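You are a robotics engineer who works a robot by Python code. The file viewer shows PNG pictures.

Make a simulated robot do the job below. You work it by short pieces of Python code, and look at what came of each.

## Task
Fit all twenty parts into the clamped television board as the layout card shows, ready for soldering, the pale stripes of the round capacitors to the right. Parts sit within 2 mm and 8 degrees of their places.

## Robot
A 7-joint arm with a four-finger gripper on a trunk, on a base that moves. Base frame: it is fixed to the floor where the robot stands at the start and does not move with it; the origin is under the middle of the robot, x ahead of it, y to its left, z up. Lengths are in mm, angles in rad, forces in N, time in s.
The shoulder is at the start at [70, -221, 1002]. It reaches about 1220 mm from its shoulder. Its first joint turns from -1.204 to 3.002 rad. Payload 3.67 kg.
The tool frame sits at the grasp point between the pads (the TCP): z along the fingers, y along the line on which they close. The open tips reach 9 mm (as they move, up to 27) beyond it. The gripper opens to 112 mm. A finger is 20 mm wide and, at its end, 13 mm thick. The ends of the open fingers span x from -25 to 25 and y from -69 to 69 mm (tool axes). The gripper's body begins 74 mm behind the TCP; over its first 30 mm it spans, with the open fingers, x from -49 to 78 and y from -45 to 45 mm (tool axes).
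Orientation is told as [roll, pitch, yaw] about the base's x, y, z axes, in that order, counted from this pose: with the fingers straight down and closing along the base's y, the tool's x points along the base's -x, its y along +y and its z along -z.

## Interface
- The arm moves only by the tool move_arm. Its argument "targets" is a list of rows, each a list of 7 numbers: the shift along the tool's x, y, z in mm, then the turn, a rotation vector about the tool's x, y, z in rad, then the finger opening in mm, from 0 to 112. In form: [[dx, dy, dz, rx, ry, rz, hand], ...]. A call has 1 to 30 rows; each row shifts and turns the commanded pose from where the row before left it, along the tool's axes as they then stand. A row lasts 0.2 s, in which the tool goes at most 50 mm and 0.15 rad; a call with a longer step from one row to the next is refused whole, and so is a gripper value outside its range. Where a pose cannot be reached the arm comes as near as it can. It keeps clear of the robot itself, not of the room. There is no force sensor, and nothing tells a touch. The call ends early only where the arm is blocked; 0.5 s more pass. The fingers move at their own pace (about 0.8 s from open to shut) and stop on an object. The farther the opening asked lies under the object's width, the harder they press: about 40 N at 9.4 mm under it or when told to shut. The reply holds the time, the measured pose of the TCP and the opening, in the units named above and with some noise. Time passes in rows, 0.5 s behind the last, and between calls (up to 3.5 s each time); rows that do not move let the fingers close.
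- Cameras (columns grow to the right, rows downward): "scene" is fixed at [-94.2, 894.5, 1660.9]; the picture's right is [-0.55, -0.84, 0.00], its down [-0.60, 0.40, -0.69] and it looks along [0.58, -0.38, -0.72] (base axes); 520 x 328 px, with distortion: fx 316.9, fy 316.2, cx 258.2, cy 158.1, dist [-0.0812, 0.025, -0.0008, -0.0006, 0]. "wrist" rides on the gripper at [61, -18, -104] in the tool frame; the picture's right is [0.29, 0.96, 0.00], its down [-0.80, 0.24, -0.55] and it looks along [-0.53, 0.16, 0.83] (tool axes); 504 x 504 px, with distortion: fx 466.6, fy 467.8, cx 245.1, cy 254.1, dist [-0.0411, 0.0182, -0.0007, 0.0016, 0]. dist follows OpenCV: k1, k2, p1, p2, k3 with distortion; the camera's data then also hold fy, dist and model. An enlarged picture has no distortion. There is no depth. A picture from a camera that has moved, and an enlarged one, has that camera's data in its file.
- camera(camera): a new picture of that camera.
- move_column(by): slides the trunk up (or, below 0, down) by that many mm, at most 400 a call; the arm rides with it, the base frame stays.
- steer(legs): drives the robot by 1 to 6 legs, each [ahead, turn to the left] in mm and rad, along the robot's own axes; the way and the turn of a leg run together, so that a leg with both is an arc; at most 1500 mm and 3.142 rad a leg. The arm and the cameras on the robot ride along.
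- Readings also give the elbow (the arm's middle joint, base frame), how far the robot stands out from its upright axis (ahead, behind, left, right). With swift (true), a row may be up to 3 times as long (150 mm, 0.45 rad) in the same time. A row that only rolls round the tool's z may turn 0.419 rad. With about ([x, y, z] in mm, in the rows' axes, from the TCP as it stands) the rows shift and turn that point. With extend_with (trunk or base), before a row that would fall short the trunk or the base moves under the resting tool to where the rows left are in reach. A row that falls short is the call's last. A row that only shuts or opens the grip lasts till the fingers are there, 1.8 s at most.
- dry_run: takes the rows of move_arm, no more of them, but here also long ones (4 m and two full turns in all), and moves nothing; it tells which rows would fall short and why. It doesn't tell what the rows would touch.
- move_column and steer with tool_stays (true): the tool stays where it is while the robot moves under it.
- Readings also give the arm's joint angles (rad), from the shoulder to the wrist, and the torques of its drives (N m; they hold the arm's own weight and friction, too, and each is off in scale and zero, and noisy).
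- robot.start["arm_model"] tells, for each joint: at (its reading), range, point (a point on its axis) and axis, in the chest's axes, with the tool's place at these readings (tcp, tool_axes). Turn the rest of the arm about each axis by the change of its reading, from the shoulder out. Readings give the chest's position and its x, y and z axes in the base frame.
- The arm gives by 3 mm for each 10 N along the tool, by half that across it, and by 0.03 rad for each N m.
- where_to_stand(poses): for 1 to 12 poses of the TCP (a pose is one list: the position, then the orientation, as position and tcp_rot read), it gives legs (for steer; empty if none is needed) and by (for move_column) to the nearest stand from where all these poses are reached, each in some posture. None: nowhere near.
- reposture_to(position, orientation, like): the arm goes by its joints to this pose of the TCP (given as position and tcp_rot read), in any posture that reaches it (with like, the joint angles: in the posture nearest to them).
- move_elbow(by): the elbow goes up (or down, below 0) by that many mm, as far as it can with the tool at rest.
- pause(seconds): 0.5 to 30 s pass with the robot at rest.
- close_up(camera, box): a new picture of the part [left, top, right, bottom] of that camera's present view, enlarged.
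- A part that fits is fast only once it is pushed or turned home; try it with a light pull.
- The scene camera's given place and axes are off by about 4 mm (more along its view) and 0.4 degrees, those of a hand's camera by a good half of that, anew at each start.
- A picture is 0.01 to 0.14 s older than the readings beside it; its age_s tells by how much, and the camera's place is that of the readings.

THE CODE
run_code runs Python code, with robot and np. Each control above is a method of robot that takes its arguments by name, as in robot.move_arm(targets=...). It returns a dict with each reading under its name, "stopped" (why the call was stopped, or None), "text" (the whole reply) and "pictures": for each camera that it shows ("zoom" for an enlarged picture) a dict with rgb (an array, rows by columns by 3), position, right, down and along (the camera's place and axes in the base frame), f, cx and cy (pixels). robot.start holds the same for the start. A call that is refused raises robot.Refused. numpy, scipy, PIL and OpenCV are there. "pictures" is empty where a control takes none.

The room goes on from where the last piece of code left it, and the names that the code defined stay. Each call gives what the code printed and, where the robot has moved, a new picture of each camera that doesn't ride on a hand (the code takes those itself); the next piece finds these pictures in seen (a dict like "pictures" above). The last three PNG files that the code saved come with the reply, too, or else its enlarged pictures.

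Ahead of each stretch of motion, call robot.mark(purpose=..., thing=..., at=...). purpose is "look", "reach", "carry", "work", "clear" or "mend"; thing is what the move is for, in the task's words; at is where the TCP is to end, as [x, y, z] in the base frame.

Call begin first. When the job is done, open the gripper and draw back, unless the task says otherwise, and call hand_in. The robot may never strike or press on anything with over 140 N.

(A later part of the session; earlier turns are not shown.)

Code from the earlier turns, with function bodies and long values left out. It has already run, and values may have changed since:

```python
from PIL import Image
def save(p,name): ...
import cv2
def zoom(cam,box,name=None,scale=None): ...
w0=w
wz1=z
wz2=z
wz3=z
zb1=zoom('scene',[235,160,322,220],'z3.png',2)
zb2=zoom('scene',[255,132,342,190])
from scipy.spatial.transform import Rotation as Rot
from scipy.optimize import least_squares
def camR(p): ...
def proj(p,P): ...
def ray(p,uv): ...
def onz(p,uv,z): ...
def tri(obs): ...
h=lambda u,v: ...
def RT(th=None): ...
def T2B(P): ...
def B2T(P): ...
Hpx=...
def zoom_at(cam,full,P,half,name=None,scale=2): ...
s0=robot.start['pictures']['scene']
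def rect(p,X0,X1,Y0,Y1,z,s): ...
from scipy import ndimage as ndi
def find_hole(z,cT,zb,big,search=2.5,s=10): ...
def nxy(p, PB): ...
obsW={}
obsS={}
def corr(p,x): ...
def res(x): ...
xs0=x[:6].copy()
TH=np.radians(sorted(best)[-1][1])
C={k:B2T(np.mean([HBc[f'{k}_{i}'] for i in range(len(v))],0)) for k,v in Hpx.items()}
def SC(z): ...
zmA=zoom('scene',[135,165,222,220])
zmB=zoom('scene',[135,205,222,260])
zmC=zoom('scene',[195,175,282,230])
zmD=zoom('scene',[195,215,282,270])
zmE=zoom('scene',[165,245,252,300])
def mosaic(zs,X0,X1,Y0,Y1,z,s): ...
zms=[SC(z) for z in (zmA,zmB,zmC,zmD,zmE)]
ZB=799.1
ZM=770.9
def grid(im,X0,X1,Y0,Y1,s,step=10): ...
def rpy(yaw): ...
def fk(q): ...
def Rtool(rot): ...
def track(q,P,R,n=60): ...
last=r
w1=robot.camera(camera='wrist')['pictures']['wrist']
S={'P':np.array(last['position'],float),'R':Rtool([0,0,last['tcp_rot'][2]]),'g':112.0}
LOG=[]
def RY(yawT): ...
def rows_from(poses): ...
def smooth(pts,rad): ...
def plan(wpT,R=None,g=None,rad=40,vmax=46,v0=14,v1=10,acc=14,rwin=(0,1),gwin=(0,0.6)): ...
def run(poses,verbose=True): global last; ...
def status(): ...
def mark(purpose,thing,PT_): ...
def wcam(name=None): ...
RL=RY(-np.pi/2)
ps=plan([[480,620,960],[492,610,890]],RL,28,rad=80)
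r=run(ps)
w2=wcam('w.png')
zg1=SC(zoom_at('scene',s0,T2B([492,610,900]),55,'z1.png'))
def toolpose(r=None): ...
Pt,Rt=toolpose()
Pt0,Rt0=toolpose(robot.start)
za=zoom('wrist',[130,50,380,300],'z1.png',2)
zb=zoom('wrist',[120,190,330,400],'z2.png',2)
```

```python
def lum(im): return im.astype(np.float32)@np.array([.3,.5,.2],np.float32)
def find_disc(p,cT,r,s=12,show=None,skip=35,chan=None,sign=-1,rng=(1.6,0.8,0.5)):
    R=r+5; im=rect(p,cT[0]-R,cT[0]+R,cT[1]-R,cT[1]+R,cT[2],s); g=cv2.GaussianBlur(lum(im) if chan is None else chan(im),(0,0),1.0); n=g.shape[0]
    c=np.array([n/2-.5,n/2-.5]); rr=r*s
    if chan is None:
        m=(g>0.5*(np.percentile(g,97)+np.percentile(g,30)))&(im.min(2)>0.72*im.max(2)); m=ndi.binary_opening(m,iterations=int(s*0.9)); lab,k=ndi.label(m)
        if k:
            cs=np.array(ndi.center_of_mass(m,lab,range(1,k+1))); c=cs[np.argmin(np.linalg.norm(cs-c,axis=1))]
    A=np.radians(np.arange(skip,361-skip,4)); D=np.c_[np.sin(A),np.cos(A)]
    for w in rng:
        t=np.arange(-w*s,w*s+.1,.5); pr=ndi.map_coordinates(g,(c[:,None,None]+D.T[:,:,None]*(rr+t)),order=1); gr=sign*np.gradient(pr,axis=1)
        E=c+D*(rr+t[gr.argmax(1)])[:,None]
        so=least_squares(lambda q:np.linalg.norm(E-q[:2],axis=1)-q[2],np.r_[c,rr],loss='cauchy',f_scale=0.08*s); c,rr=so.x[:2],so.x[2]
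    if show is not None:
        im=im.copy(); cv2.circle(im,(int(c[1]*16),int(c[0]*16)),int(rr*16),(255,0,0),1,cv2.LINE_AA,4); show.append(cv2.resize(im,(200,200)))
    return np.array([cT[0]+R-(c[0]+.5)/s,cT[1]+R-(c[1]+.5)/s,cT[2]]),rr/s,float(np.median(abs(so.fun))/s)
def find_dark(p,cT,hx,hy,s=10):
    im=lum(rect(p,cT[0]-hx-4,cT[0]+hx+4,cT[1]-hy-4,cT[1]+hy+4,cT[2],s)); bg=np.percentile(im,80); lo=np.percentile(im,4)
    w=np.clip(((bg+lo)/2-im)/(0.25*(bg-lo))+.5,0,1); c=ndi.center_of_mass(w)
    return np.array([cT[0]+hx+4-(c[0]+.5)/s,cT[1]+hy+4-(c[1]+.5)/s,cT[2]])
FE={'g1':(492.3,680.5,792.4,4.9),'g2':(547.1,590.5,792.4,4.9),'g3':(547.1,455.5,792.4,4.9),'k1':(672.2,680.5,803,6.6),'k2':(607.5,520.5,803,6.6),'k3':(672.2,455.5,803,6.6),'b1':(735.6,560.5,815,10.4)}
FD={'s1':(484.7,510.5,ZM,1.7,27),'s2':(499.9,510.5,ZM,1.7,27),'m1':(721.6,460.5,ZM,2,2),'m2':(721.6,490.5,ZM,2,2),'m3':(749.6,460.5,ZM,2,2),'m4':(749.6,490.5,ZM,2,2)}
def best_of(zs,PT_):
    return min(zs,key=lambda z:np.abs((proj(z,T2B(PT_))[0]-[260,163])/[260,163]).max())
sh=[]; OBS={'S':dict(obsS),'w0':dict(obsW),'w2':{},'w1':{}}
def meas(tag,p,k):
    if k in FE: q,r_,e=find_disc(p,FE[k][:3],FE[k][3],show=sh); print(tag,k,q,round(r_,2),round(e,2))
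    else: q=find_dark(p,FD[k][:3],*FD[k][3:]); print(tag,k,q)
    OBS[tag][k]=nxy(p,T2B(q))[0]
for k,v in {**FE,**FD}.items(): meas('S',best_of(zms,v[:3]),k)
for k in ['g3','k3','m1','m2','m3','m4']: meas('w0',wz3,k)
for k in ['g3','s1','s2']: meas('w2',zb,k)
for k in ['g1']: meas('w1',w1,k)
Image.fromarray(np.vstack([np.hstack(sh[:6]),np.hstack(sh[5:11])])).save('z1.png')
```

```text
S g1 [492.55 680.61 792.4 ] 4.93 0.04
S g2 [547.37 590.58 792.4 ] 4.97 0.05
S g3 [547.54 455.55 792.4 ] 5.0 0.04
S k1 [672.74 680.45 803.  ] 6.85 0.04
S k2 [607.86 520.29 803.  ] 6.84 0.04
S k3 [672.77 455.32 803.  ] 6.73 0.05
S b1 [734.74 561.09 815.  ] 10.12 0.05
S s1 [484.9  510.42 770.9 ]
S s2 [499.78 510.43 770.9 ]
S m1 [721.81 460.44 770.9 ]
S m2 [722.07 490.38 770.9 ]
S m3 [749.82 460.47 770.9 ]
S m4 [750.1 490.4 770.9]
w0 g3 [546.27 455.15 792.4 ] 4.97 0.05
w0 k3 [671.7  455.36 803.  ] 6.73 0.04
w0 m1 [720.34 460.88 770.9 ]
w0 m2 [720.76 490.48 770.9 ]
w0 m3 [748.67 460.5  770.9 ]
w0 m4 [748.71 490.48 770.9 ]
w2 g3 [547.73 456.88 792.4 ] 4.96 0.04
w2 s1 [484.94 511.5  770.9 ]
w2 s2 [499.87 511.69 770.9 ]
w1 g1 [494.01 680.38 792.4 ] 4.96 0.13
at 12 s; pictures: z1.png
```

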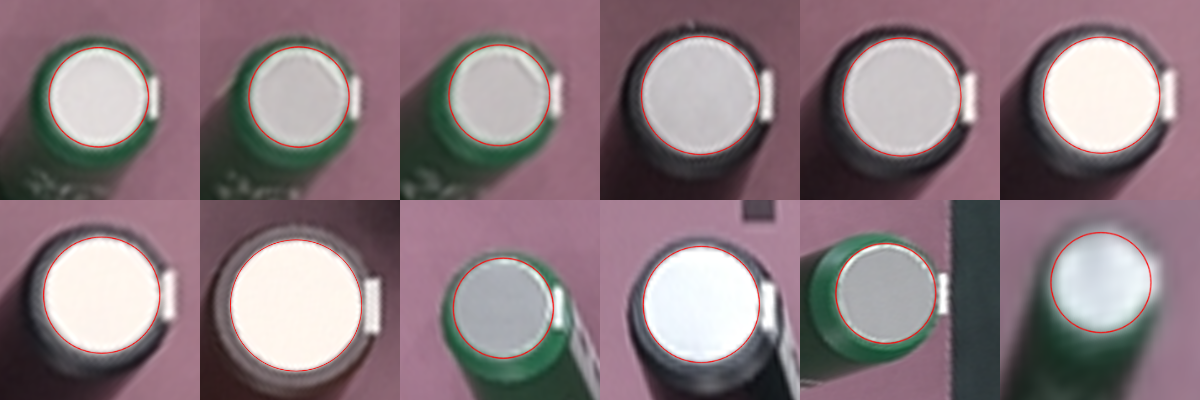

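```python
BC={k:np.round(C[k][:2]-C['T3'][:2]) for k in C}
PITCH={'TU1':48,'C22':7.5,'Q4':50,'T4':(18,22),'C11':6,'C12':6,'T3':(12,14),'C41':27,'IC3':24,'C23':7.5,'C13':6,'C21':7.5,'T1':(28,30),'C2':10,'AV':36,'IC2':24,'R1':8,'C1':22,'F1':22}
HM={}
for k,v in Hpx.items():
    if len(v)==2: o=[(0,PITCH[k]/2),(0,-PITCH[k]/2)]
    else:
        a,b=np.array(PITCH[k])/2; o=[(a,b),(a,-b),(-a,b),(-a,-b)] if k!='T4' else [(-a,b),(-a,-b),(a,b),(a,-b)]
    for i,d in enumerate(o): HM[f'{k}_{i}']=BC[k]+d
def mcorr(p,m):
    q=dict(p); Rm=camR(p); q['position']=np.asarray(p['position'],float)+Rm.T@m[:3]
    q['right'],q['down'],q['along']=Rot.from_rotvec(m[3:6]).as_matrix()@Rm; return q
PICS={'w0':w0,'w2':w2}
def world(x):
    bx,by,bz,th,my,mz,r1,r2,r3,r4,r5,hg,hk,hb=x; W={k:np.r_[v+[bx,by],bz] for k,v in HM.items()}
    W.update({'g1':[r1,my+225,mz+hg],'g2':[r2,my+135,mz+hg],'g3':[r2,my,mz+hg],'k1':[r4,my+225,mz+hk],'k2':[r3,my+65,mz+hk],'k3':[r4,my,mz+hk],'b1':[r5,my+105,mz+hb],
      's1':[r1-7.5,my+55,mz],'s2':[r1+7.5,my+55,mz],'m1':[r5-14,my+5,mz],'m2':[r5-14,my+35,mz],'m3':[r5+14,my+5,mz],'m4':[r5+14,my+35,mz]})
    return {k:RT(TH+th)@np.array(v,float) for k,v in W.items()}
xw0=np.array([602.36,250.38,799.1,0,455.45,770.9,492.4,547.4,607.7,672.6,735.9,21.5,32.1,44])
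def bundle(sp=0.15,sr=0.0003,show=True):
    tags=list(PICS)
    def res(x):
        W=world(x[12:26]); r=[]
        cams={'S':corr(s0,x[:6]),**{t:corr(mcorr(PICS[t],x[6:12]),x[26+6*i:32+6*i]) for i,t in enumerate(tags)}}
        for t,c in cams.items():
            ks=list(OBS[t]); Pw=np.array([W[k] for k in ks]); d=np.linalg.norm(Pw-c['position'],axis=1)[:,None]
            r+=list(((nxy(c,Pw)-np.array([OBS[t][k] for k in ks]))*d/(0.07 if t=='S' else 0.05)).ravel())
        r+=list(x[:3]/3.5)+list(x[3:6]/0.005)+list(x[6:9]/1.8)+list(x[9:12]/0.004)+list((x[26:].reshape(-1,6)/np.r_[[sp]*3,[sr]*3]).ravel())
        return np.array(r)
    x0=np.r_[xs0,np.zeros(6),xw0,np.zeros(6*len(tags))]; xs=np.ones(len(x0)); 
    for i in [3,4,5,9,10,11,15]+[26+6*j+a for j in range(len(tags)) for a in (3,4,5)]: xs[i]=.002
    so=least_squares(res,x0,x_scale=xs,loss='soft_l1',f_scale=2); x=so.x; sd=np.sqrt(np.diag(np.linalg.inv(so.jac.T@so.jac))); k=np.array([1,1,1,1e3,1e3,1e3])
    if show:
        print('rms',np.sqrt((so.fun**2).mean()).round(2),'scene',x[:6]*k,'mount',x[6:12]*k,'sd',sd[6:12]*k); print('world',x[12:26],'th mrad',(x[15]*1e3).round(2),'\n sd',sd[12:26])
        for i,t in enumerate(tags): print(t,x[26+6*i:32+6*i]*k)
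    return x
xb=bundle()
MNT=xb[6:12]; SCN=xb[:6]
def WC(p): return mcorr(p,MNT)
def SC(p): return corr(p,SCN)
zg1raw=dict(zg1); 
for k in('position','right','down','along'): zg1raw[k]=s0[k]
Pt,Rt=toolpose()
for nm,a,b in [('rear near tip',(753,314),(443,413))]:
    X,e=tri([(WC(za),h(*a)),(SC(zg1raw),h(*b))]); print(nm,Rt.T@(X-Pt),e)
print('cam in tool',Rt.T@(WC(w2)['position']-Pt))
```

```text
rms 1.12 scene [-1.42 -1.42  0.23  0.96 -1.59 -1.87] mount [0.4  1.28 0.91 0.66 0.76 0.33] sd [0.86 0.96 1.4  0.38 1.37 2.02]
world [603.37 250.11 799.67   0.   454.99 771.29 493.38 548.61 608.72 673.57 736.75  21.13  32.2   42.33] th mrad 0.64 
 sd [0.86 1.44 1.68 0.   1.45 1.69 0.86 0.86 0.86 0.86 0.86 0.09 0.1  0.13]
w0 [ 0.    0.01  0.1  -0.03 -0.09  0.15]
w2 [-0.   -0.01 -0.1   0.09  0.   -0.15]
rear near tip [26.04 12.77 21.15] [0.21, 0.21]
cam in tool [  60.49  -17.61 -103.97]
at 12 s; pictures: none, as the robot has not moved
```

```python
# re-base the table frame on the fit
TH+=xb[15]; RL=RY(-np.pi/2)
def unpack(xb):
    global ZB,ZM,B0,MY,ROW,MNT,SCN
    MNT=xb[6:12]; SCN=xb[:6]; B0=xb[12:14]; ZB=xb[14]; MY=xb[16]; ZM=xb[17]; ROW=xb[18:23]
unpack(xb); xw0=xb[12:26].copy(); xw0[3]=0
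CAMT=np.array([61.4,-18.4,-104.0]); CAMR=np.array([[0.2887,0.9574,0.0],[-0.7973,0.2404,-0.5536],[-0.5300,0.1598,0.8328]]); U,_,Vt=np.linalg.svd(CAMR); CAMR=U@Vt
def tool_from(p):   # tool pose from a raw wrist picture
    R=camR(p).T@CAMR; return np.asarray(p['position'],float)-R@CAMT,R
def rect_plane(p,O,ex,ey,a0,a1,b0,b1,s):
    a=a0+(np.arange(int(round((a1-a0)*s)))+.5)/s; b=b0+(np.arange(int(round((b1-b0)*s)))+.5)/s
    BB,AA=np.meshgrid(b,a,indexing='ij'); P=O+AA.reshape(-1,1)*ex+BB.reshape(-1,1)*ey
    uv=proj(p,P).astype(np.float32).reshape(AA.shape+(2,)); return cv2.remap(np.asarray(p['rgb']).astype(np.uint8),uv[...,0],uv[...,1],cv2.INTER_CUBIC)
def grid2(im,a0,a1,b0,b1,s,step=5):
    im=im.copy()
    for a in np.arange(np.ceil(a0/step)*step,a1,step):
        c=int(round((a-a0)*s-.5)); cv2.putText(im,str(int(a)),(c-8,12),0,0.35,(255,255,0),1)
        for b in np.arange(np.ceil(b0/step)*step,b1,step):
            r=int(round((b-b0)*s-.5)); cv2.circle(im,(c,r),1,(255,255,0),-1)
    for b in np.arange(np.ceil(b0/step)*step,b1,step): cv2.putText(im,str(int(b)),(2,int((b-b0)*s)+4),0,0.35,(255,255,0),1)
    return im
def gam(im,g=0.55): return (255*(im/255.)**g).astype(np.uint8)
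Pt,Rt=tool_from(w2)
zs=SC(zoom_at('scene',s0,Pt+Rt@[0,0,5],22)); Image.fromarray(gam(cv2.resize(np.asarray(zs['rgb']).astype(np.uint8),None,fx=2,fy=2,interpolation=cv2.INTER_CUBIC))).save('z1.png')
ims=[]
for p in (WC(za),zs):
    ims.append(grid2(gam(rect_plane(p,Pt+Rt@[0,14,0],-Rt[:,0],Rt[:,2],-35,35,-25,35,9)),-35,35,-25,35,9))
im2=[]
for p in (WC(za),zs):
    im2.append(grid2(gam(rect_plane(p,Pt+Rt@[25,0,0],-Rt[:,1],Rt[:,2],-35,35,-25,35,9)),-35,35,-25,35,9))
Image.fromarray(np.vstack([np.hstack(ims),np.hstack(im2)])).save('z2.png')
```

```text
at 12 s; pictures: z1.png, z2.png
```

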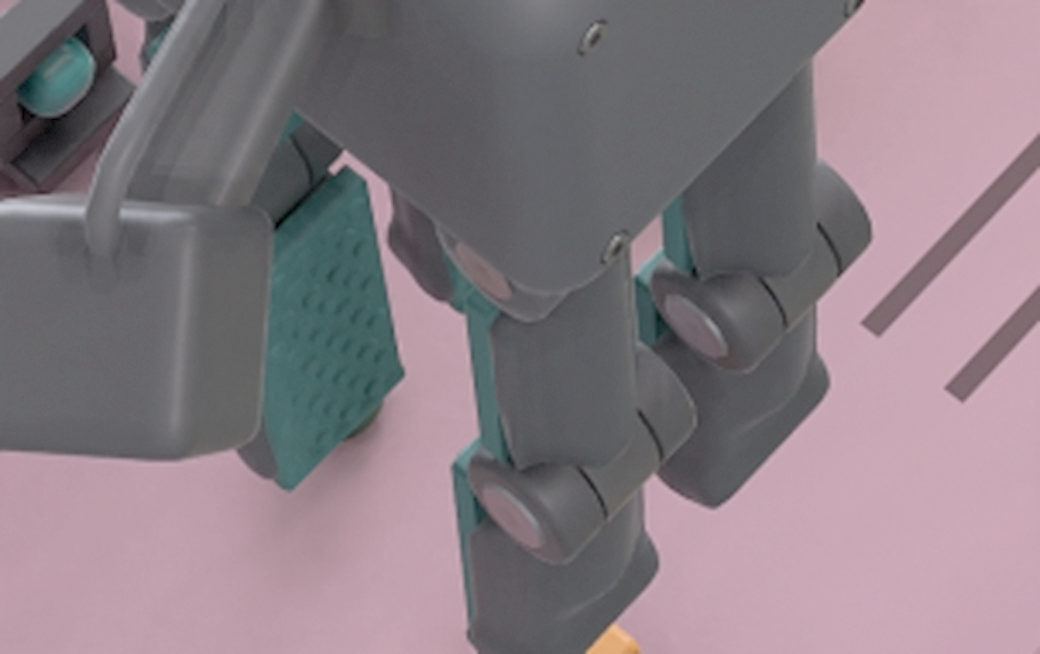

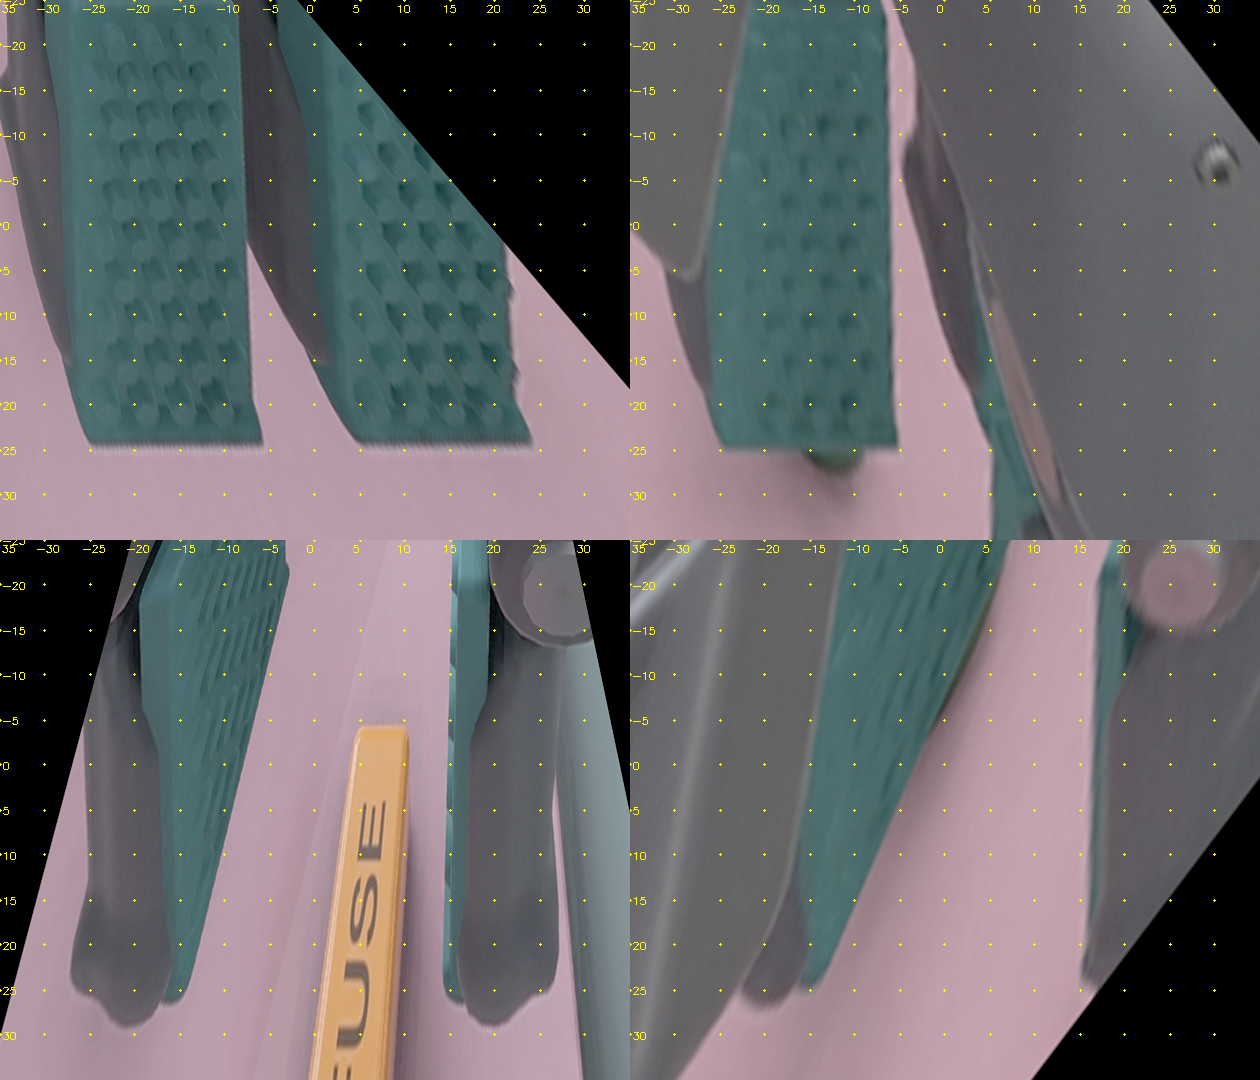

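```python
def raw(p,ref):
    q=dict(p)
    for k in('position','right','down','along'): q[k]=ref[k]
    return q
zms=[SC(z) for z in (zmA,zmB,zmC,zmD,zmE)]
def seg(a,b,step=1.0,m=1.5):
    a,b=np.array(a,float),np.array(b,float); L=np.linalg.norm(b-a); return a,b
def sample(segs,ns):
    P=[];T=[]
    for (a,b),n in zip(segs,ns):
        a,b=np.array(a,float),np.array(b,float); L=np.linalg.norm(b-a); m=min(0.15,2/L); t=np.linspace(m,1-m,n)[:,None]; P.append(a+t*(b-a)); T.append(np.tile((b-a)/L,(n,1)))
    return np.vstack(P),np.vstack(T)
def edge_fit(pics,segfn,p0,sig,ranges=(1.5,0.8,0.5),masks=None,step=0.7,thr=3):
    # segfn(p,i) -> list of segments in the table frame, for picture i
    p=np.array(p0,float); p0=p.copy(); sig=np.array(sig,float)
    ims=[cv2.GaussianBlur(gam(np.asarray(q['rgb']),0.6).astype(np.float32),(0,0),0.8) for q in pics]
    NS=[[max(3,int(np.linalg.norm(np.subtract(b,a))/step)) for a,b in segfn(p,i)] for i in range(len(pics))]
    for rg in ranges:
        data=[]
        for i,q in enumerate(pics):
            P,T=sample(segfn(p,i),NS[i]); PB=T2B(P); uv=proj(q,PB); d=proj(q,T2B(P+0.2*T))-uv; d/=np.linalg.norm(d,axis=1)[:,None]; n=np.c_[-d[:,1],d[:,0]]
            k=q['f']/np.linalg.norm(PB-q['position'],axis=1).mean(); t=np.arange(-rg*k-1,rg*k+1.01,0.25)
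            X=uv[:,0,None]+n[:,0,None]*t; Y=uv[:,1,None]+n[:,1,None]*t
            pr=np.stack([ndi.map_coordinates(ims[i][...,c],[Y,X],order=1,mode='nearest') for c in range(3)],-1)
            g=np.linalg.norm(ndi.gaussian_filter1d(pr,2,axis=1,order=1,mode='nearest'),axis=2)*4; j=(g*np.exp(-.5*(t/(rg*k*1.2))**2)).argmax(1)
            ok=(g[np.arange(len(j)),j]>thr)&(j>1)&(j<len(t)-2)&(uv[:,0]>2)&(uv[:,1]>2)&(uv[:,0]<ims[i].shape[1]-3)&(uv[:,1]<ims[i].shape[0]-3)
            if masks is not None and masks[i] is not None: ok&=masks[i](P,uv)
            data.append((uv+n*t[j][:,None],n,ok,k))
        def res(x):
            r=[(x-p0)/sig]
            for i,q in enumerate(pics):
                E,n,ok,k=data[i]; uv=proj(q,T2B(sample(segfn(x,i),NS[i])[0])); r.append((((uv-E)*n).sum(1)/k)[ok]/0.15)
            return np.concatenate(r)
        def rob(x):
            r=res(x); e=r[len(x):]; r[len(x):]=np.sign(e)*np.sqrt(np.log1p(e*e)); return r
        p=least_squares(rob,p,x_scale=sig.clip(max=1)).x
    e=res(p)[len(p):]*0.15
    return p,data,(float(np.median(abs(e))),len(e))
def overlay(q,segs,data=None,scale=2,crop=None,size=None,g=0.7):
    im=cv2.resize(gam(np.asarray(q['rgb']),g),None,fx=scale,fy=scale,interpolation=cv2.INTER_CUBIC); U=[]
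    f=lambda uv:tuple(int(round(v)) for v in ((uv+.5)*scale-.5)*16)
    for a,b in segs:
        uv=proj(q,T2B([a,b])); U+=list(uv); cv2.line(im,f(uv[0]),f(uv[1]),(0,255,0),1,cv2.LINE_AA,4)
    if data is not None:
        for e in data[0][data[2]]: cv2.circle(im,f(e),12,(255,0,0),-1,cv2.LINE_AA,4)
    if crop:
        U=np.array(U)*scale; c=(U.max(0)+U.min(0))/2; hh=(U.max(0)-U.min(0)).max()/2+crop
        im=cv2.getRectSubPix(im,(int(2*hh),int(2*hh)),(float(c[0]),float(c[1]))); im=cv2.resize(im,(size,size),interpolation=cv2.INTER_AREA if 2*hh>size else cv2.INTER_CUBIC)
    return im
def boxsegs(c,hx,hy,z0,z1,which):
    X0,X1,Y0,Y1=c[0]-hx,c[0]+hx,c[1]-hy,c[1]+hy
    D={'tf':((X0,Y0,z1),(X0,Y1,z1)),'tb':((X1,Y0,z1),(X1,Y1,z1)),'tl':((X0,Y1,z1),(X1,Y1,z1)),'tr':((X0,Y0,z1),(X1,Y0,z1)),
       'bf':((X0,Y0,z0),(X0,Y1,z0)),'bl':((X0,Y1,z0),(X1,Y1,z0)),'vfl':((X0,Y1,z0),(X0,Y1,z1)),'vfr':((X0,Y0,z0),(X0,Y0,z1)),'vbl':((X1,Y1,z0),(X1,Y1,z1))}
    return [D[w] for w in which.split()]
r6=ROW[4]+67
BX={'fuse':(ROW[0],155,6,15,18),'1600V':(ROW[1],215,6,15.5,20),'275V':(ROW[1],65,5.5,13,23),'5W':(ROW[2],0,5.5,7,29),'jacks':(ROW[2],210,7.5,23,22),
 'driver':(ROW[2],130,3.5,10.5,22),'sinkA':(ROW[3],160,7,15,35),'sinkB':(ROW[3],75,7,15,35),'tuner':(ROW[4],195,7,28,38),'wide':(r6,185,9,29,50)}
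ims=[]; FIT={}
for k,(X,dy,hx,hy,hh) in BX.items():
    q=best_of(zms,[X,MY+dy,ZM+hh/2]); wh='tf tb tl tr bf bl vfr vbl' if k!='driver' else 'tf tb tl tr'
    if k in('sinkA','sinkB','wide'): wh='tf tl bf bl vfr vbl vfl'
    fn=lambda p,i:boxsegs((X+p[0],MY+dy+p[1]),p[2],p[3],ZM,ZM+p[4],wh)
    p,d,e=edge_fit([q],fn,[0,0,hx,hy,hh],[1 if k!='driver' else .01,1 if k!='driver' else .01,2,2,4],ranges=(2,1.2,0.8,0.6)); FIT[k]=p; print(k,p,e)
    ims.append(overlay(q,fn(p,0),None,4,40,330))
Image.fromarray(np.vstack([np.hstack(ims[:4]),np.hstack(ims[4:8]),np.hstack(ims[8:]+ims[:2])])).save('z1.png')
```

```text
fuse [ 0.15 -0.    5.78 14.37 18.1 ] (0.0607627852808775, 227)
1600V [-0.35  0.42  4.68 15.14 21.04] (0.09393645652659798, 239)
275V [-0.18  0.01  5.67 12.63 20.97] (0.0436012868188584, 220)
5W [ 0.06 -0.13  5.66  7.83 29.69] (0.02053096280394612, 187)
jacks [-0.35  0.22  7.44 22.74 21.48] (0.08174827748920643, 319)
driver [-0.   -0.    3.39 11.12 24.12] (0.04435968511599055, 80)
sinkA [-0.12  0.17  7.29 14.84 35.72] (0.018431979642558396, 273)
sinkB [ 0.17 -0.06  7.24 14.83 35.64] (0.02526743688996603, 269)
tuner [-0.57  0.16  7.24 27.65 38.29] (0.01802438940030772, 408)
wide [-0.99  0.42  8.86 28.83 51.32] (0.004366902591698954, 418)
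at 12 s; pictures: z1.png
```

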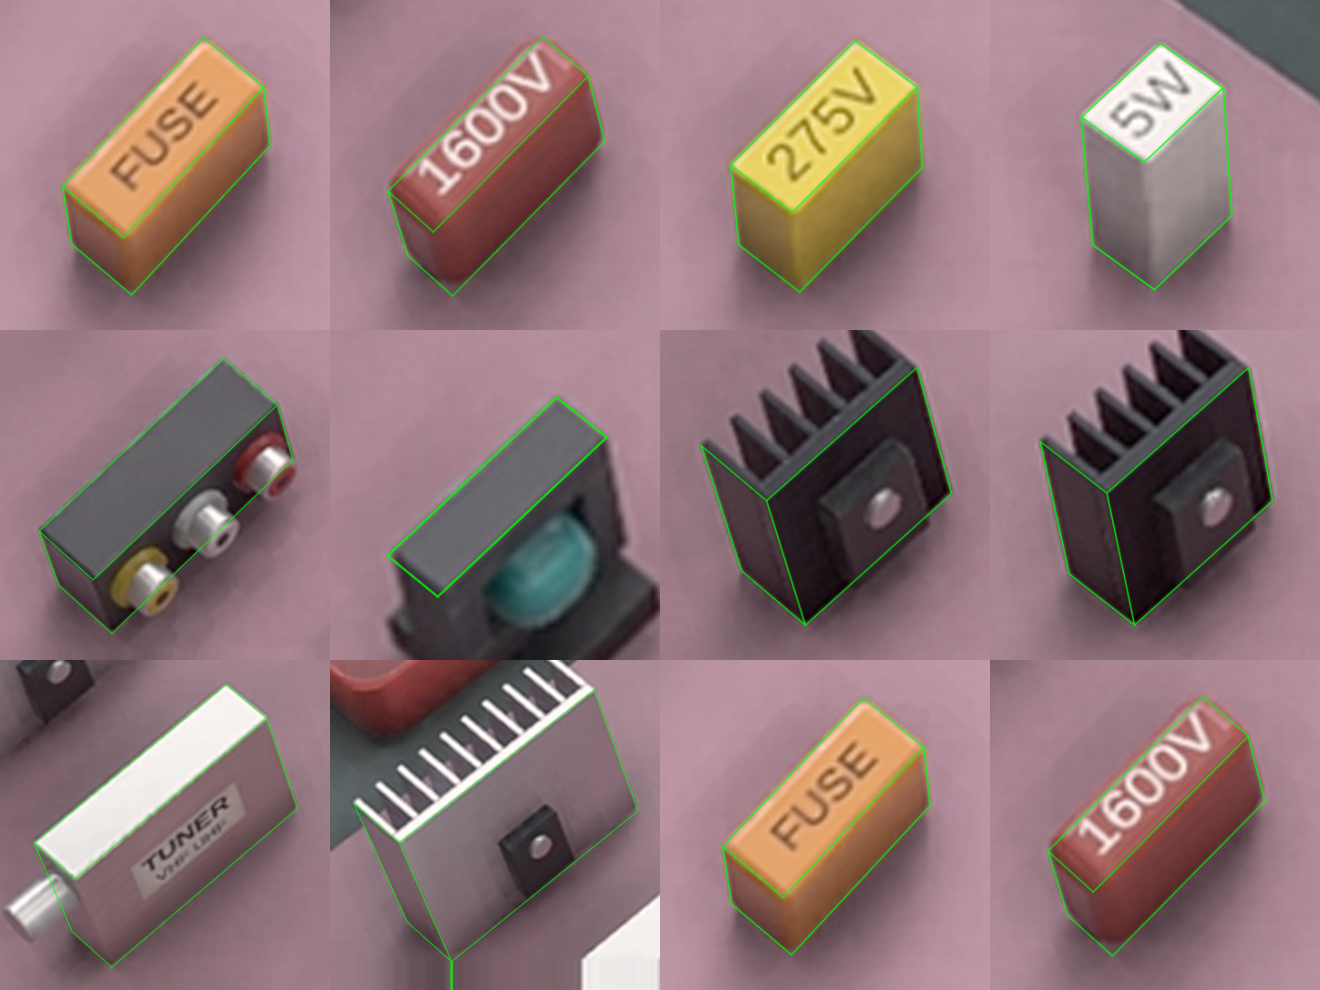

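```python
TIP=27.0
def pose_now():
    p=wcam(); P,R=tool_from(p); return p,P,R
def err_now(pr=True):
    p,P,R=pose_now(); dP=B2T(P-S['P']); dR=RT().T@Rot.from_matrix(R@S['R'].T).as_rotvec()
    if pr: print('  true-cmd',dP,'mrad',(dR*1000).round(1),'| reading-true',B2T(np.array(last['position'])-P),'| at',B2T(P))
    return dP,dR
def Rcmd(R,dR): return Rot.from_rotvec(-T2B(dR)).as_matrix()@R
dP,dR=err_now()
G=np.array([ROW[0],MY+155,ZM+4.5+TIP]); print(G)
mark('reach','fuse',G)
run(plan([G-dP+[0,0,45],G-dP],Rcmd(RL,dR),21,vmax=30,v1=6,acc=10,rwin=(0,.5)))
dP,dR=err_now()
w3=wcam('w.png'); z3=zoom_at('wrist',w3,T2B(G-[0,0,TIP-13.5]),110,'z1.png')
zs=zoom_at('scene',s0,T2B(G-[0,0,10]),25,'z2.png')
```

```text
true-cmd [-1.96 -1.88 -0.98] mrad [-3.7  0.2 -1.8] | reading-true [ 0.24 -0.42 -0.02] | at [490.43 607.8  889.02]
[493.38 609.99 802.79]
t 13.6 cmd [495.35 611.88 803.77] meas-cmd [0.45 0.75 0.43] rot mrad [ 5.3 -1.8 -5. ] grip 21.1 tq [39.75, 8.16, 15.18, -2.04, 0.18, -0.72, -0.01]
  true-cmd [-1.24 -0.91  0.7 ] mrad [ 1.9 -0.1 -5.6] | reading-true [ 1.69  1.66 -0.27] | at [494.11 610.97 804.47]
at 14 s; pictures: scene, w.png, z1.png, z2.png
```

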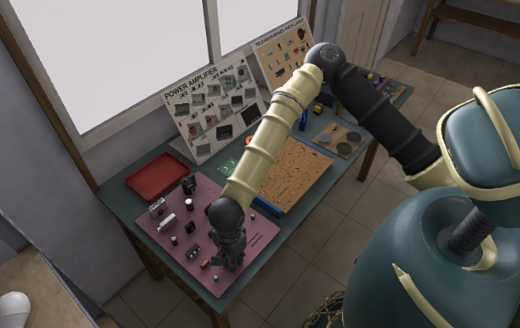

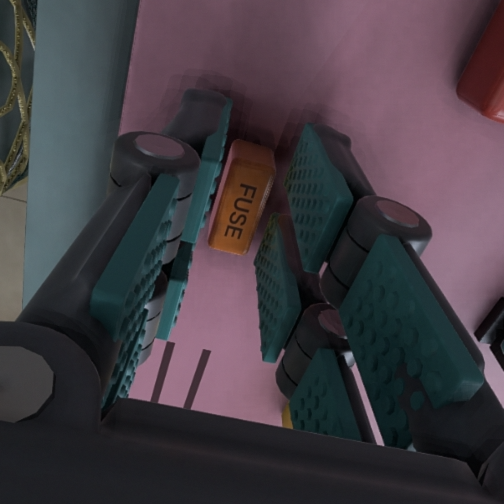

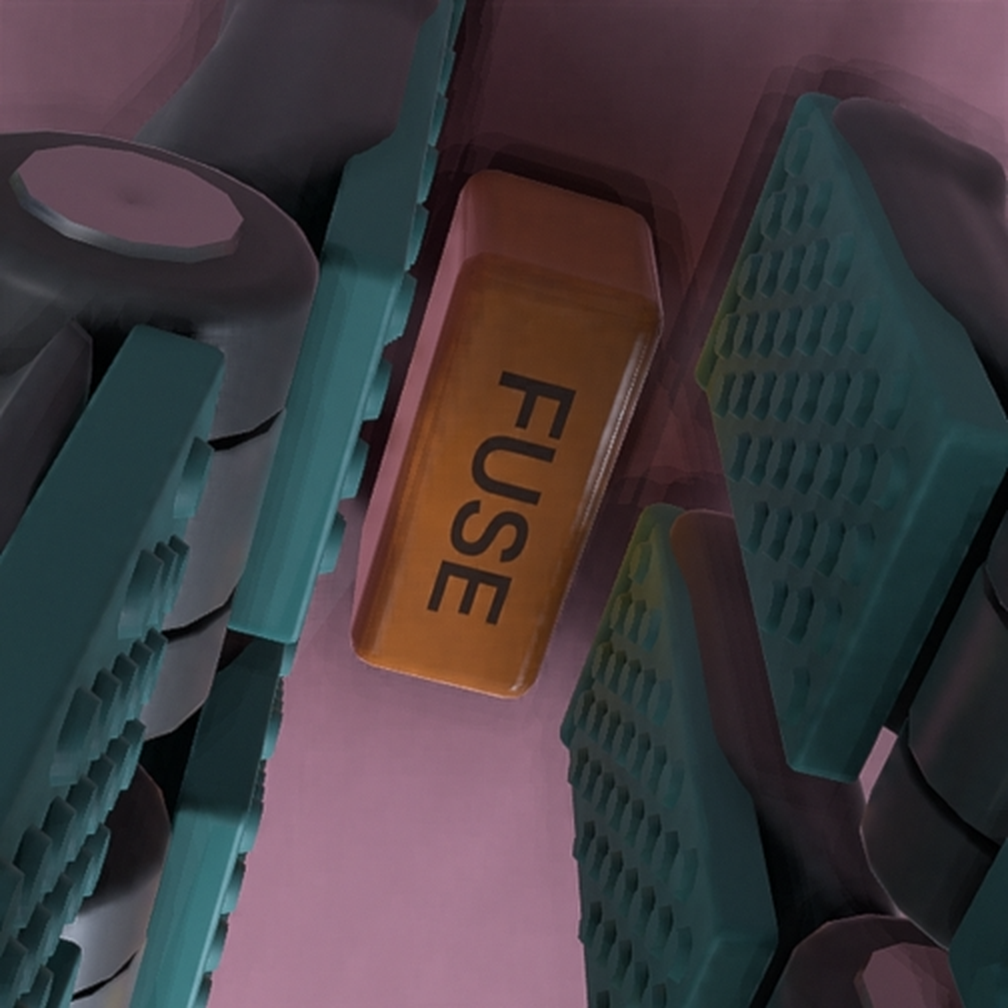

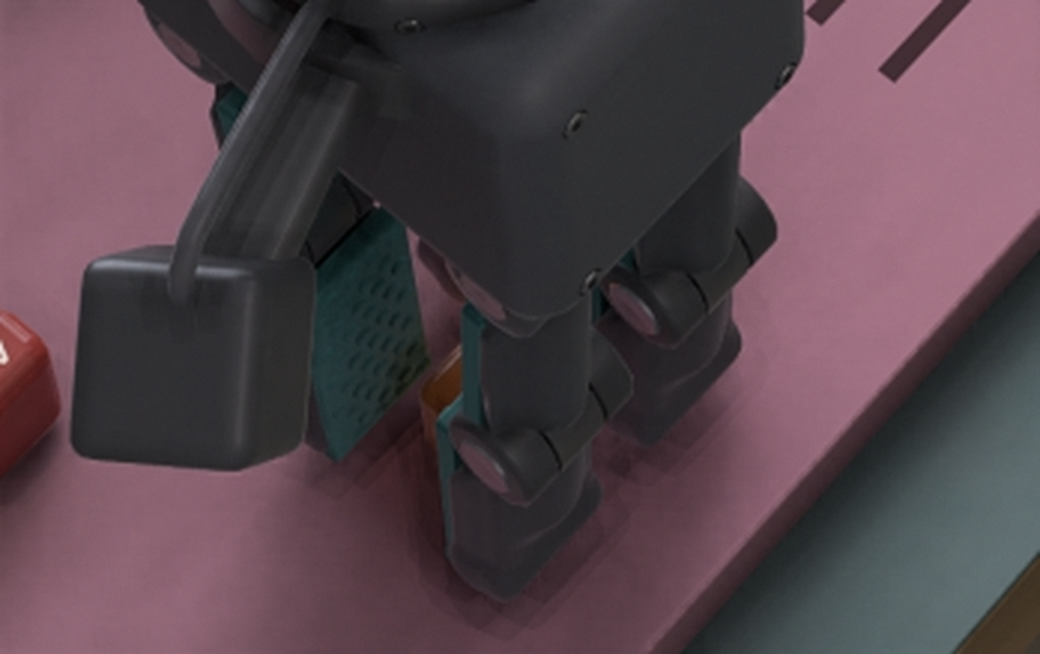

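```python
def rgrid(p,c,hx,hy,s=12,step=5,g=0.6):
    return grid(gam(rect(p,c[0]-hx,c[0]+hx,c[1]-hy,c[1]+hy,c[2],s),g),c[0]-hx,c[0]+hx,c[1]-hy,c[1]+hy,s,step)
def register(a,b,s,mask=None,mode=cv2.MOTION_EUCLIDEAN,init=None):
    # where the centre of patch a lies in patch b: (dX,dY,dyaw)
    f=lambda im:(lambda g:g-cv2.GaussianBlur(g,(0,0),1.5*s))(cv2.GaussianBlur(np.log(lum(im)+8),(0,0),0.1*s))
    A,B=f(a),f(b); M=np.eye(2,3,dtype=np.float32) if init is None else init.astype(np.float32)
    H,W=A.shape; c=np.array([W/2-.5,H/2-.5]); m=np.ones(A.shape,bool) if mask is None else mask
    yy,xx=np.nonzero(m); sel=slice(None,None,3); yy,xx=yy[sel],xx[sel]; av=A[yy,xx]; av=(av-av.mean())/av.std()
    y0,y1,x0,x1=yy.min(),yy.max(),xx.min(),xx.max()
    cc=cv2.matchTemplate(B,A[y0:y1,x0:x1],cv2.TM_CCOEFF_NORMED); i,j=np.unravel_index(cc.argmax(),cc.shape)
    def res(p):
        cs,sn=np.cos(p[2]),np.sin(p[2]); k=1+p[3]
        u=c[0]+p[0]+k*(cs*(xx-c[0])+sn*(yy-c[1])); v=c[1]+p[1]+k*(-sn*(xx-c[0])+cs*(yy-c[1]))
        bv=ndi.map_coordinates(B,[v,u],order=1,mode='nearest'); return (bv-bv.mean())/bv.std()-av
    so=least_squares(res,[j-x0,i-y0,0,0],x_scale=[1,1,.01,.01],diff_step=None,loss='soft_l1',f_scale=0.5,jac=lambda p:np.array([(res(p+d)-res(p-d))/(2*d.sum()) for d in np.diag([.3,.3,.002,.002])]).T); p=so.x
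    return np.array([-p[1]/s,-p[0]/s]),p[2],p[3],float(1-0.5*np.mean(so.fun**2))
def bmask(hx,hy,s,x0,x1,y0,y1):
    X=hx-(np.arange(int(round(2*hx*s)))+.5)/s; Y=hy-(np.arange(int(round(2*hy*s)))+.5)/s
    return ((X>x0)&(X<x1))[:,None]&((Y>y0)&(Y<y1))[None,:]
def patch(p,c,hx,hy,s=12): return rect(p,c[0]-hx,c[0]+hx,c[1]-hy,c[1]+hy,c[2],s)
cF=np.array([ROW[0],MY+155,ZM+18.1])
A=patch(WC(za),cF,12,22); B=patch(WC(z3),cF,12,22); Cc=patch(best_of(zms,cF),cF,12,22)
m=bmask(12,22,12,-4,4,-11,11)
print(register(A,B,12,m),register(A,Cc,12,m))
z3b=zoom_at('wrist',w3,T2B([ROW[0],MY+75,ZM]),60)
cS=np.array([ROW[0],MY+75,ZM]); print(register(patch(WC(zb),cS,16,14),patch(WC(z3b),cS,16,14),12,bmask(16,14,12,-10,10,-4,10)))
Image.fromarray(np.vstack([np.hstack([rgrid(p,cF,12,22) for p in (WC(za),WC(z3))]),np.hstack([rgrid(p,cS,16,22) for p in (WC(zb),WC(z3b))])])).save('z1.png')
```

```text
(array([ 0.27, -1.59]), np.float64(-0.0019547595604539523), np.float64(0.012309376189154028), 0.9840017557144165) (array([ 0.19, -0.34]), np.float64(-0.0010287447279764615), np.float64(-0.001236802876658686), 0.9394459128379822)
(array([ 0.14, -2.37]), np.float64(-0.0016548313149316704), np.float64(0.009467479112522588), 0.9878000617027283)
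at 14 s; pictures: z1.png
```

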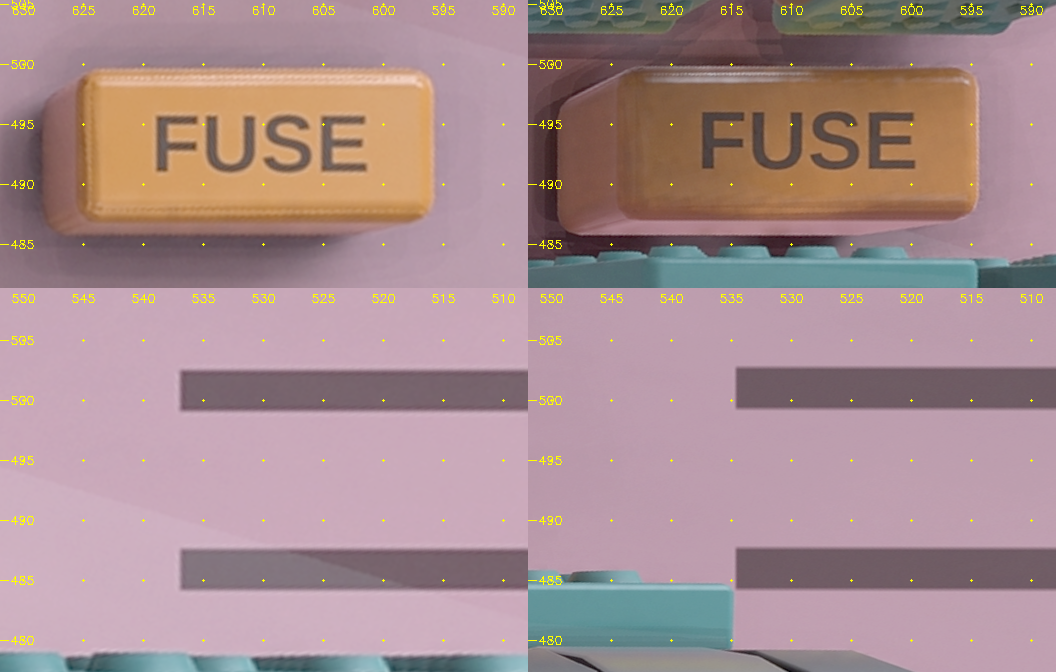

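```python
def grip(g,n=1):
    return run([(S['P'].copy(),S['R'].copy(),g)]*n)
def cmdT(): return B2T(S['P'])
def place_of(k): return np.r_[B0+BC[k],ZB]
grip(7)
w4=wcam(); z4=zoom_at('wrist',w4,T2B(cF),110)
print(register(patch(WC(z3),cF,12,22),patch(WC(raw(z4,w3)),cF,12,22),12,m))
OFF=cmdT()-np.array([ROW[0],MY+155,ZM]); OFF[0]=cmdT()[0]-493.9
D=place_of('F1')+OFF; print(D)
mark('carry','fuse',place_of('F1')+[0,0,31.5])
c=cmdT()
run(plan([[c[0],c[1],870],[D[0],D[1],870],D+[0,0,14]],rad=35,v0=8,v1=6))
w5=wcam('w.png'); z5=zoom_at('wrist',w5,T2B(place_of('F1')+[0,0,25]),110,'z1.png')
zs=zoom_at('scene',s0,T2B(place_of('F1')+[0,0,20]),25,'z2.png')
```

```text
t 14.2 cmd [495.35 611.88 803.77] meas-cmd [0.48 0.53 0.43] rot mrad [ 5.3 -1.8 -5. ] grip 12.9 tq [39.58, 7.6, 15.02, -1.9, 0.16, -0.7, 0.1]
(array([0.61, 0.04]), np.float64(-0.0012574476864555212), np.float64(0.0007488250066625126), 0.9100891351699829)
[498.82 115.99 832.14]
t 17.9 cmd [498.82 115.99 846.14] meas-cmd [-1.73 -0.78 -0.84] rot mrad [ 1.3  0.2 -3. ] grip 12.9 tq [28.37, -12.89, 14.68, -0.28, 0.12, -0.82, 0.14]
at 18 s; pictures: scene, w.png, z1.png, z2.png
```

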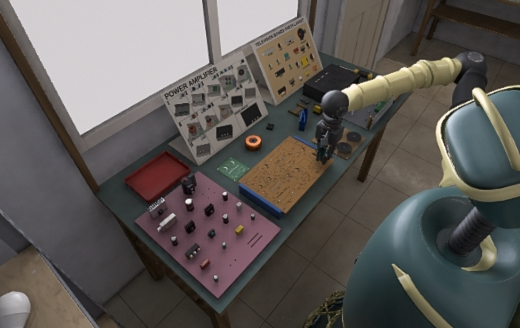

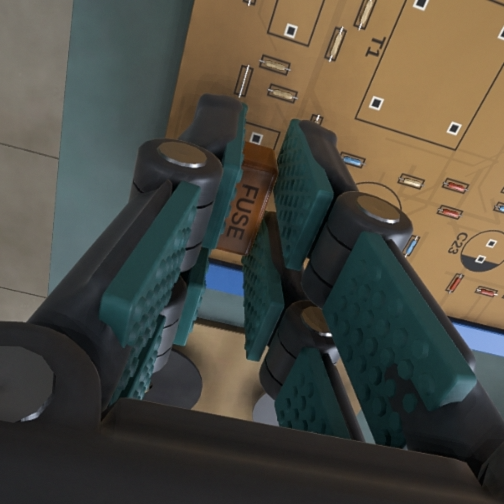

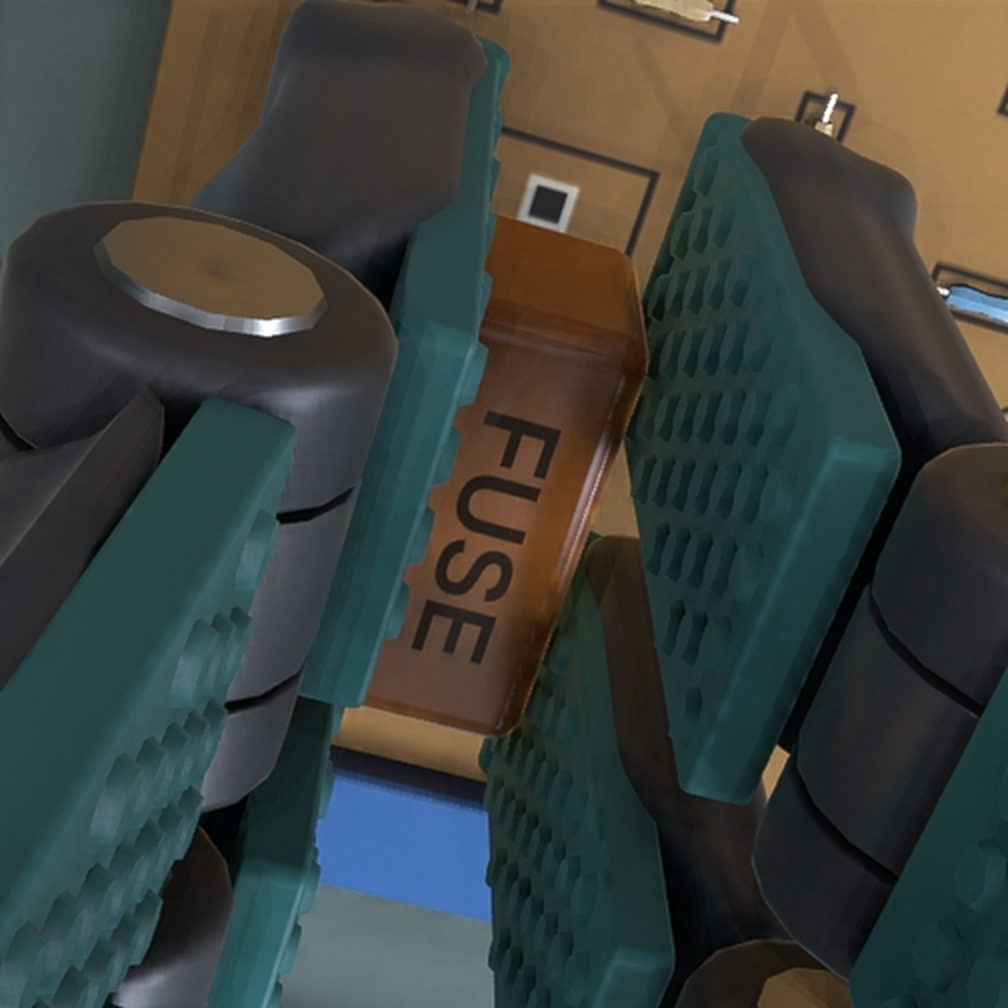

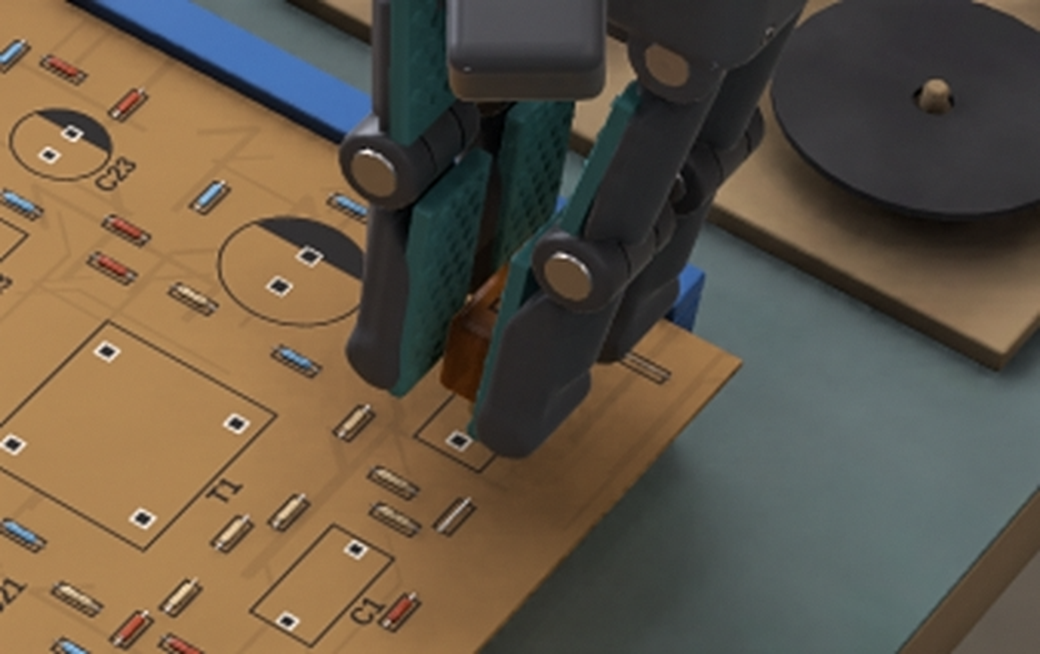

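```python
OS=8; OX0,OX1,OY0,OY1=B0[0]-140,B0[0]+80,B0[1]-182,B0[1]+140
def dark(im,s=OS):
    V=im.max(2).astype(np.float32); sm=cv2.resize(V,None,fx=.25,fy=.25,interpolation=cv2.INTER_AREA)
    bg=cv2.resize(cv2.medianBlur(sm.astype(np.uint8),15).astype(np.float32),V.shape[::-1],interpolation=cv2.INTER_LINEAR)
    return cv2.GaussianBlur(np.clip(1-V/(bg+2)-0.08,0,1),(0,0),0.18*s)
def boardish(im):
    f=cv2.GaussianBlur(im,(0,0),2).astype(np.float32)+1
    return (f[...,0]/f[...,1]>1.1)&(f[...,0]/f[...,1]<1.55)&(f[...,1]/f[...,2]>1.2)&(f[...,1]/f[...,2]<2.1)&(f[...,0]>45)
c0=lambda p:corr(WC(p),xb[26:32])
ORT=mosaic([c0(wz1),c0(wz2)],OX0,OX1,OY0,OY1,ZB,OS)
sc_=mosaic([SC(zb1),SC(zb2)],OX0,OX1,OY0,OY1,ZB,OS)
bad=cv2.dilate(cv2.morphologyEx((~boardish(ORT)).astype(np.uint8),cv2.MORPH_OPEN,np.ones((81,81),np.uint8)),np.ones((25,25),np.uint8))>0
bad[:,:int(OS*230)]=False
ORT=np.where(bad[...,None],sc_,ORT); OD=dark(ORT)
HP=44; LM=[]
gy,gx=np.gradient(OD); bm=boardish(ORT)
for i in range(HP+8,OD.shape[0]-HP-8,56):
    for j in range(HP+8,OD.shape[1]-HP-8,56):
        sl=(slice(i-HP,i+HP),slice(j-HP,j+HP)); a,b=gx[sl].ravel(),gy[sl].ravel(); ev=np.linalg.eigvalsh([[a@a,a@b],[a@b,b@b]])
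        if ev[0]>0.6 and bm[sl].mean()>0.6 and (bad[sl].mean() in (0,1)): LM.append((i,j))
print(len(LM))
def tiles(cam='wrist'):
    return [zoom(cam,[x_,y_,x_+200,y_+200]) for y_ in (0,120,230) for x_ in (0,152,304)]
def locate(w,zs,show=None,sr=3.5):
    # correction (base frame) that puts the wrist picture on the board map
    xx=np.zeros(6); base=WC(w)
    for it,(rs,th) in enumerate(((sr,0.7),(1.0,0.8))):
        cam=corr(base,xx); im=mosaic([corr(WC(z),xx) for z in zs],OX0,OX1,OY0,OY1,ZB,OS); Dk=dark(im); ok=boardish(im); R=int(rs*OS); Pm=[];Ob=[]
        Dp=np.pad(Dk,R); 
        for i,j in LM:
            if ok[i-HP:i+HP,j-HP:j+HP].mean()<0.55: continue
            c=cv2.matchTemplate(Dp[i-HP:i+HP+2*R,j-HP:j+HP+2*R],OD[i-HP:i+HP,j-HP:j+HP],cv2.TM_CCOEFF_NORMED); a,b=np.unravel_index(c.argmax(),c.shape)
            if c[a,b]<th or a in(0,2*R) or b in(0,2*R): continue
            da=.5*(c[a-1,b]-c[a+1,b])/(c[a-1,b]-2*c[a,b]+c[a+1,b]); db=.5*(c[a,b-1]-c[a,b+1])/(c[a,b-1]-2*c[a,b]+c[a,b+1])
            Pm.append([OX1-i/OS,OY1-j/OS,ZB]); Ob.append([OX1-(i+a+da-R)/OS,OY1-(j+b+db-R)/OS,ZB])
        Pm=np.array(Pm); ob=nxy(cam,T2B(Ob)); PB=T2B(Pm); d=np.linalg.norm(PB-cam['position'],axis=1)[:,None]
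        f=lambda x:np.r_[((nxy(corr(base,x),PB)-ob)*d).ravel()/0.07,x[:3]/1.5,x[3:]/0.004]
        so=least_squares(f,xx,x_scale=[1,1,1,.005,.005,.005],loss='soft_l1'); xx=so.x
    e=so.fun[:-6]*0.07; sd=np.sqrt(np.diag(np.linalg.inv(so.jac.T@so.jac)))
    print('  located n',len(Pm),'med',np.median(abs(e)).round(3),'corr',B2T(xx[:3]),(B2T(xx[3:])*1e3).round(1),'sd',sd[:3],(sd[3:]*1e3).round(1))
    if show:
        for p in Pm: cv2.circle(im,(int((OY1-p[1])*OS),int((OX1-p[0])*OS)),8,(0,255,0),-1)
        Image.fromarray(cv2.resize(im,None,fx=.45,fy=.45,interpolation=cv2.INTER_AREA)).save(show)
    return xx
t5=tiles(); x5=locate(w5,t5,'z1.png')
c5=corr(WC(z5),x5); P5,R5=tool_from(w5); print('tool true',B2T(P5+x5[:3]),'cmd',cmdT())
cH=place_of('F1')+[0,0,14+18.1]
Aref=patch(WC(za),cF,12,22); o0=np.array([-0.19,0.34])*0
for dz in(-1,0,1): print(dz,register(Aref,patch(c5,cH+[0,0,dz],12,22),12,bmask(12,22,12,-3,4,-11,11)))
Image.fromarray(np.hstack([rgrid(c5,cH,12,22),rgrid(c5,cH-[0,0,18],12,22)])).save('z2.png')
Image.fromarray(cv2.resize(ORT,None,fx=.45,fy=.45,interpolation=cv2.INTER_AREA)).save('z3.png'); print(place_of('F1'))
```

```text
664
  located n 47 med 0.018 corr [-0.06 -0.3  -1.46] [ 0.3  1.  -0.9] sd [0.18 0.31 0.16] [2.  1.3 0.3]
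tool true [496.28 114.97 844.68] cmd [498.82 115.99 846.14]
-1 (array([-1.26, -1.06]), np.float64(-0.0018966299317717428), np.float64(0.0029917222019423704), 0.9669901728630066)
0 (array([-1.4 , -0.54]), np.float64(-0.0019449754057731135), np.float64(-0.005569392397904101), 0.9669879674911499)
1 (array([-1.55, -0.02]), np.float64(-0.0019463660235484236), np.float64(-0.014204980266939171), 0.9667853116989136)
[497.37 114.11 799.67]
at 18 s; pictures: z1.png, z2.png, z3.png
```

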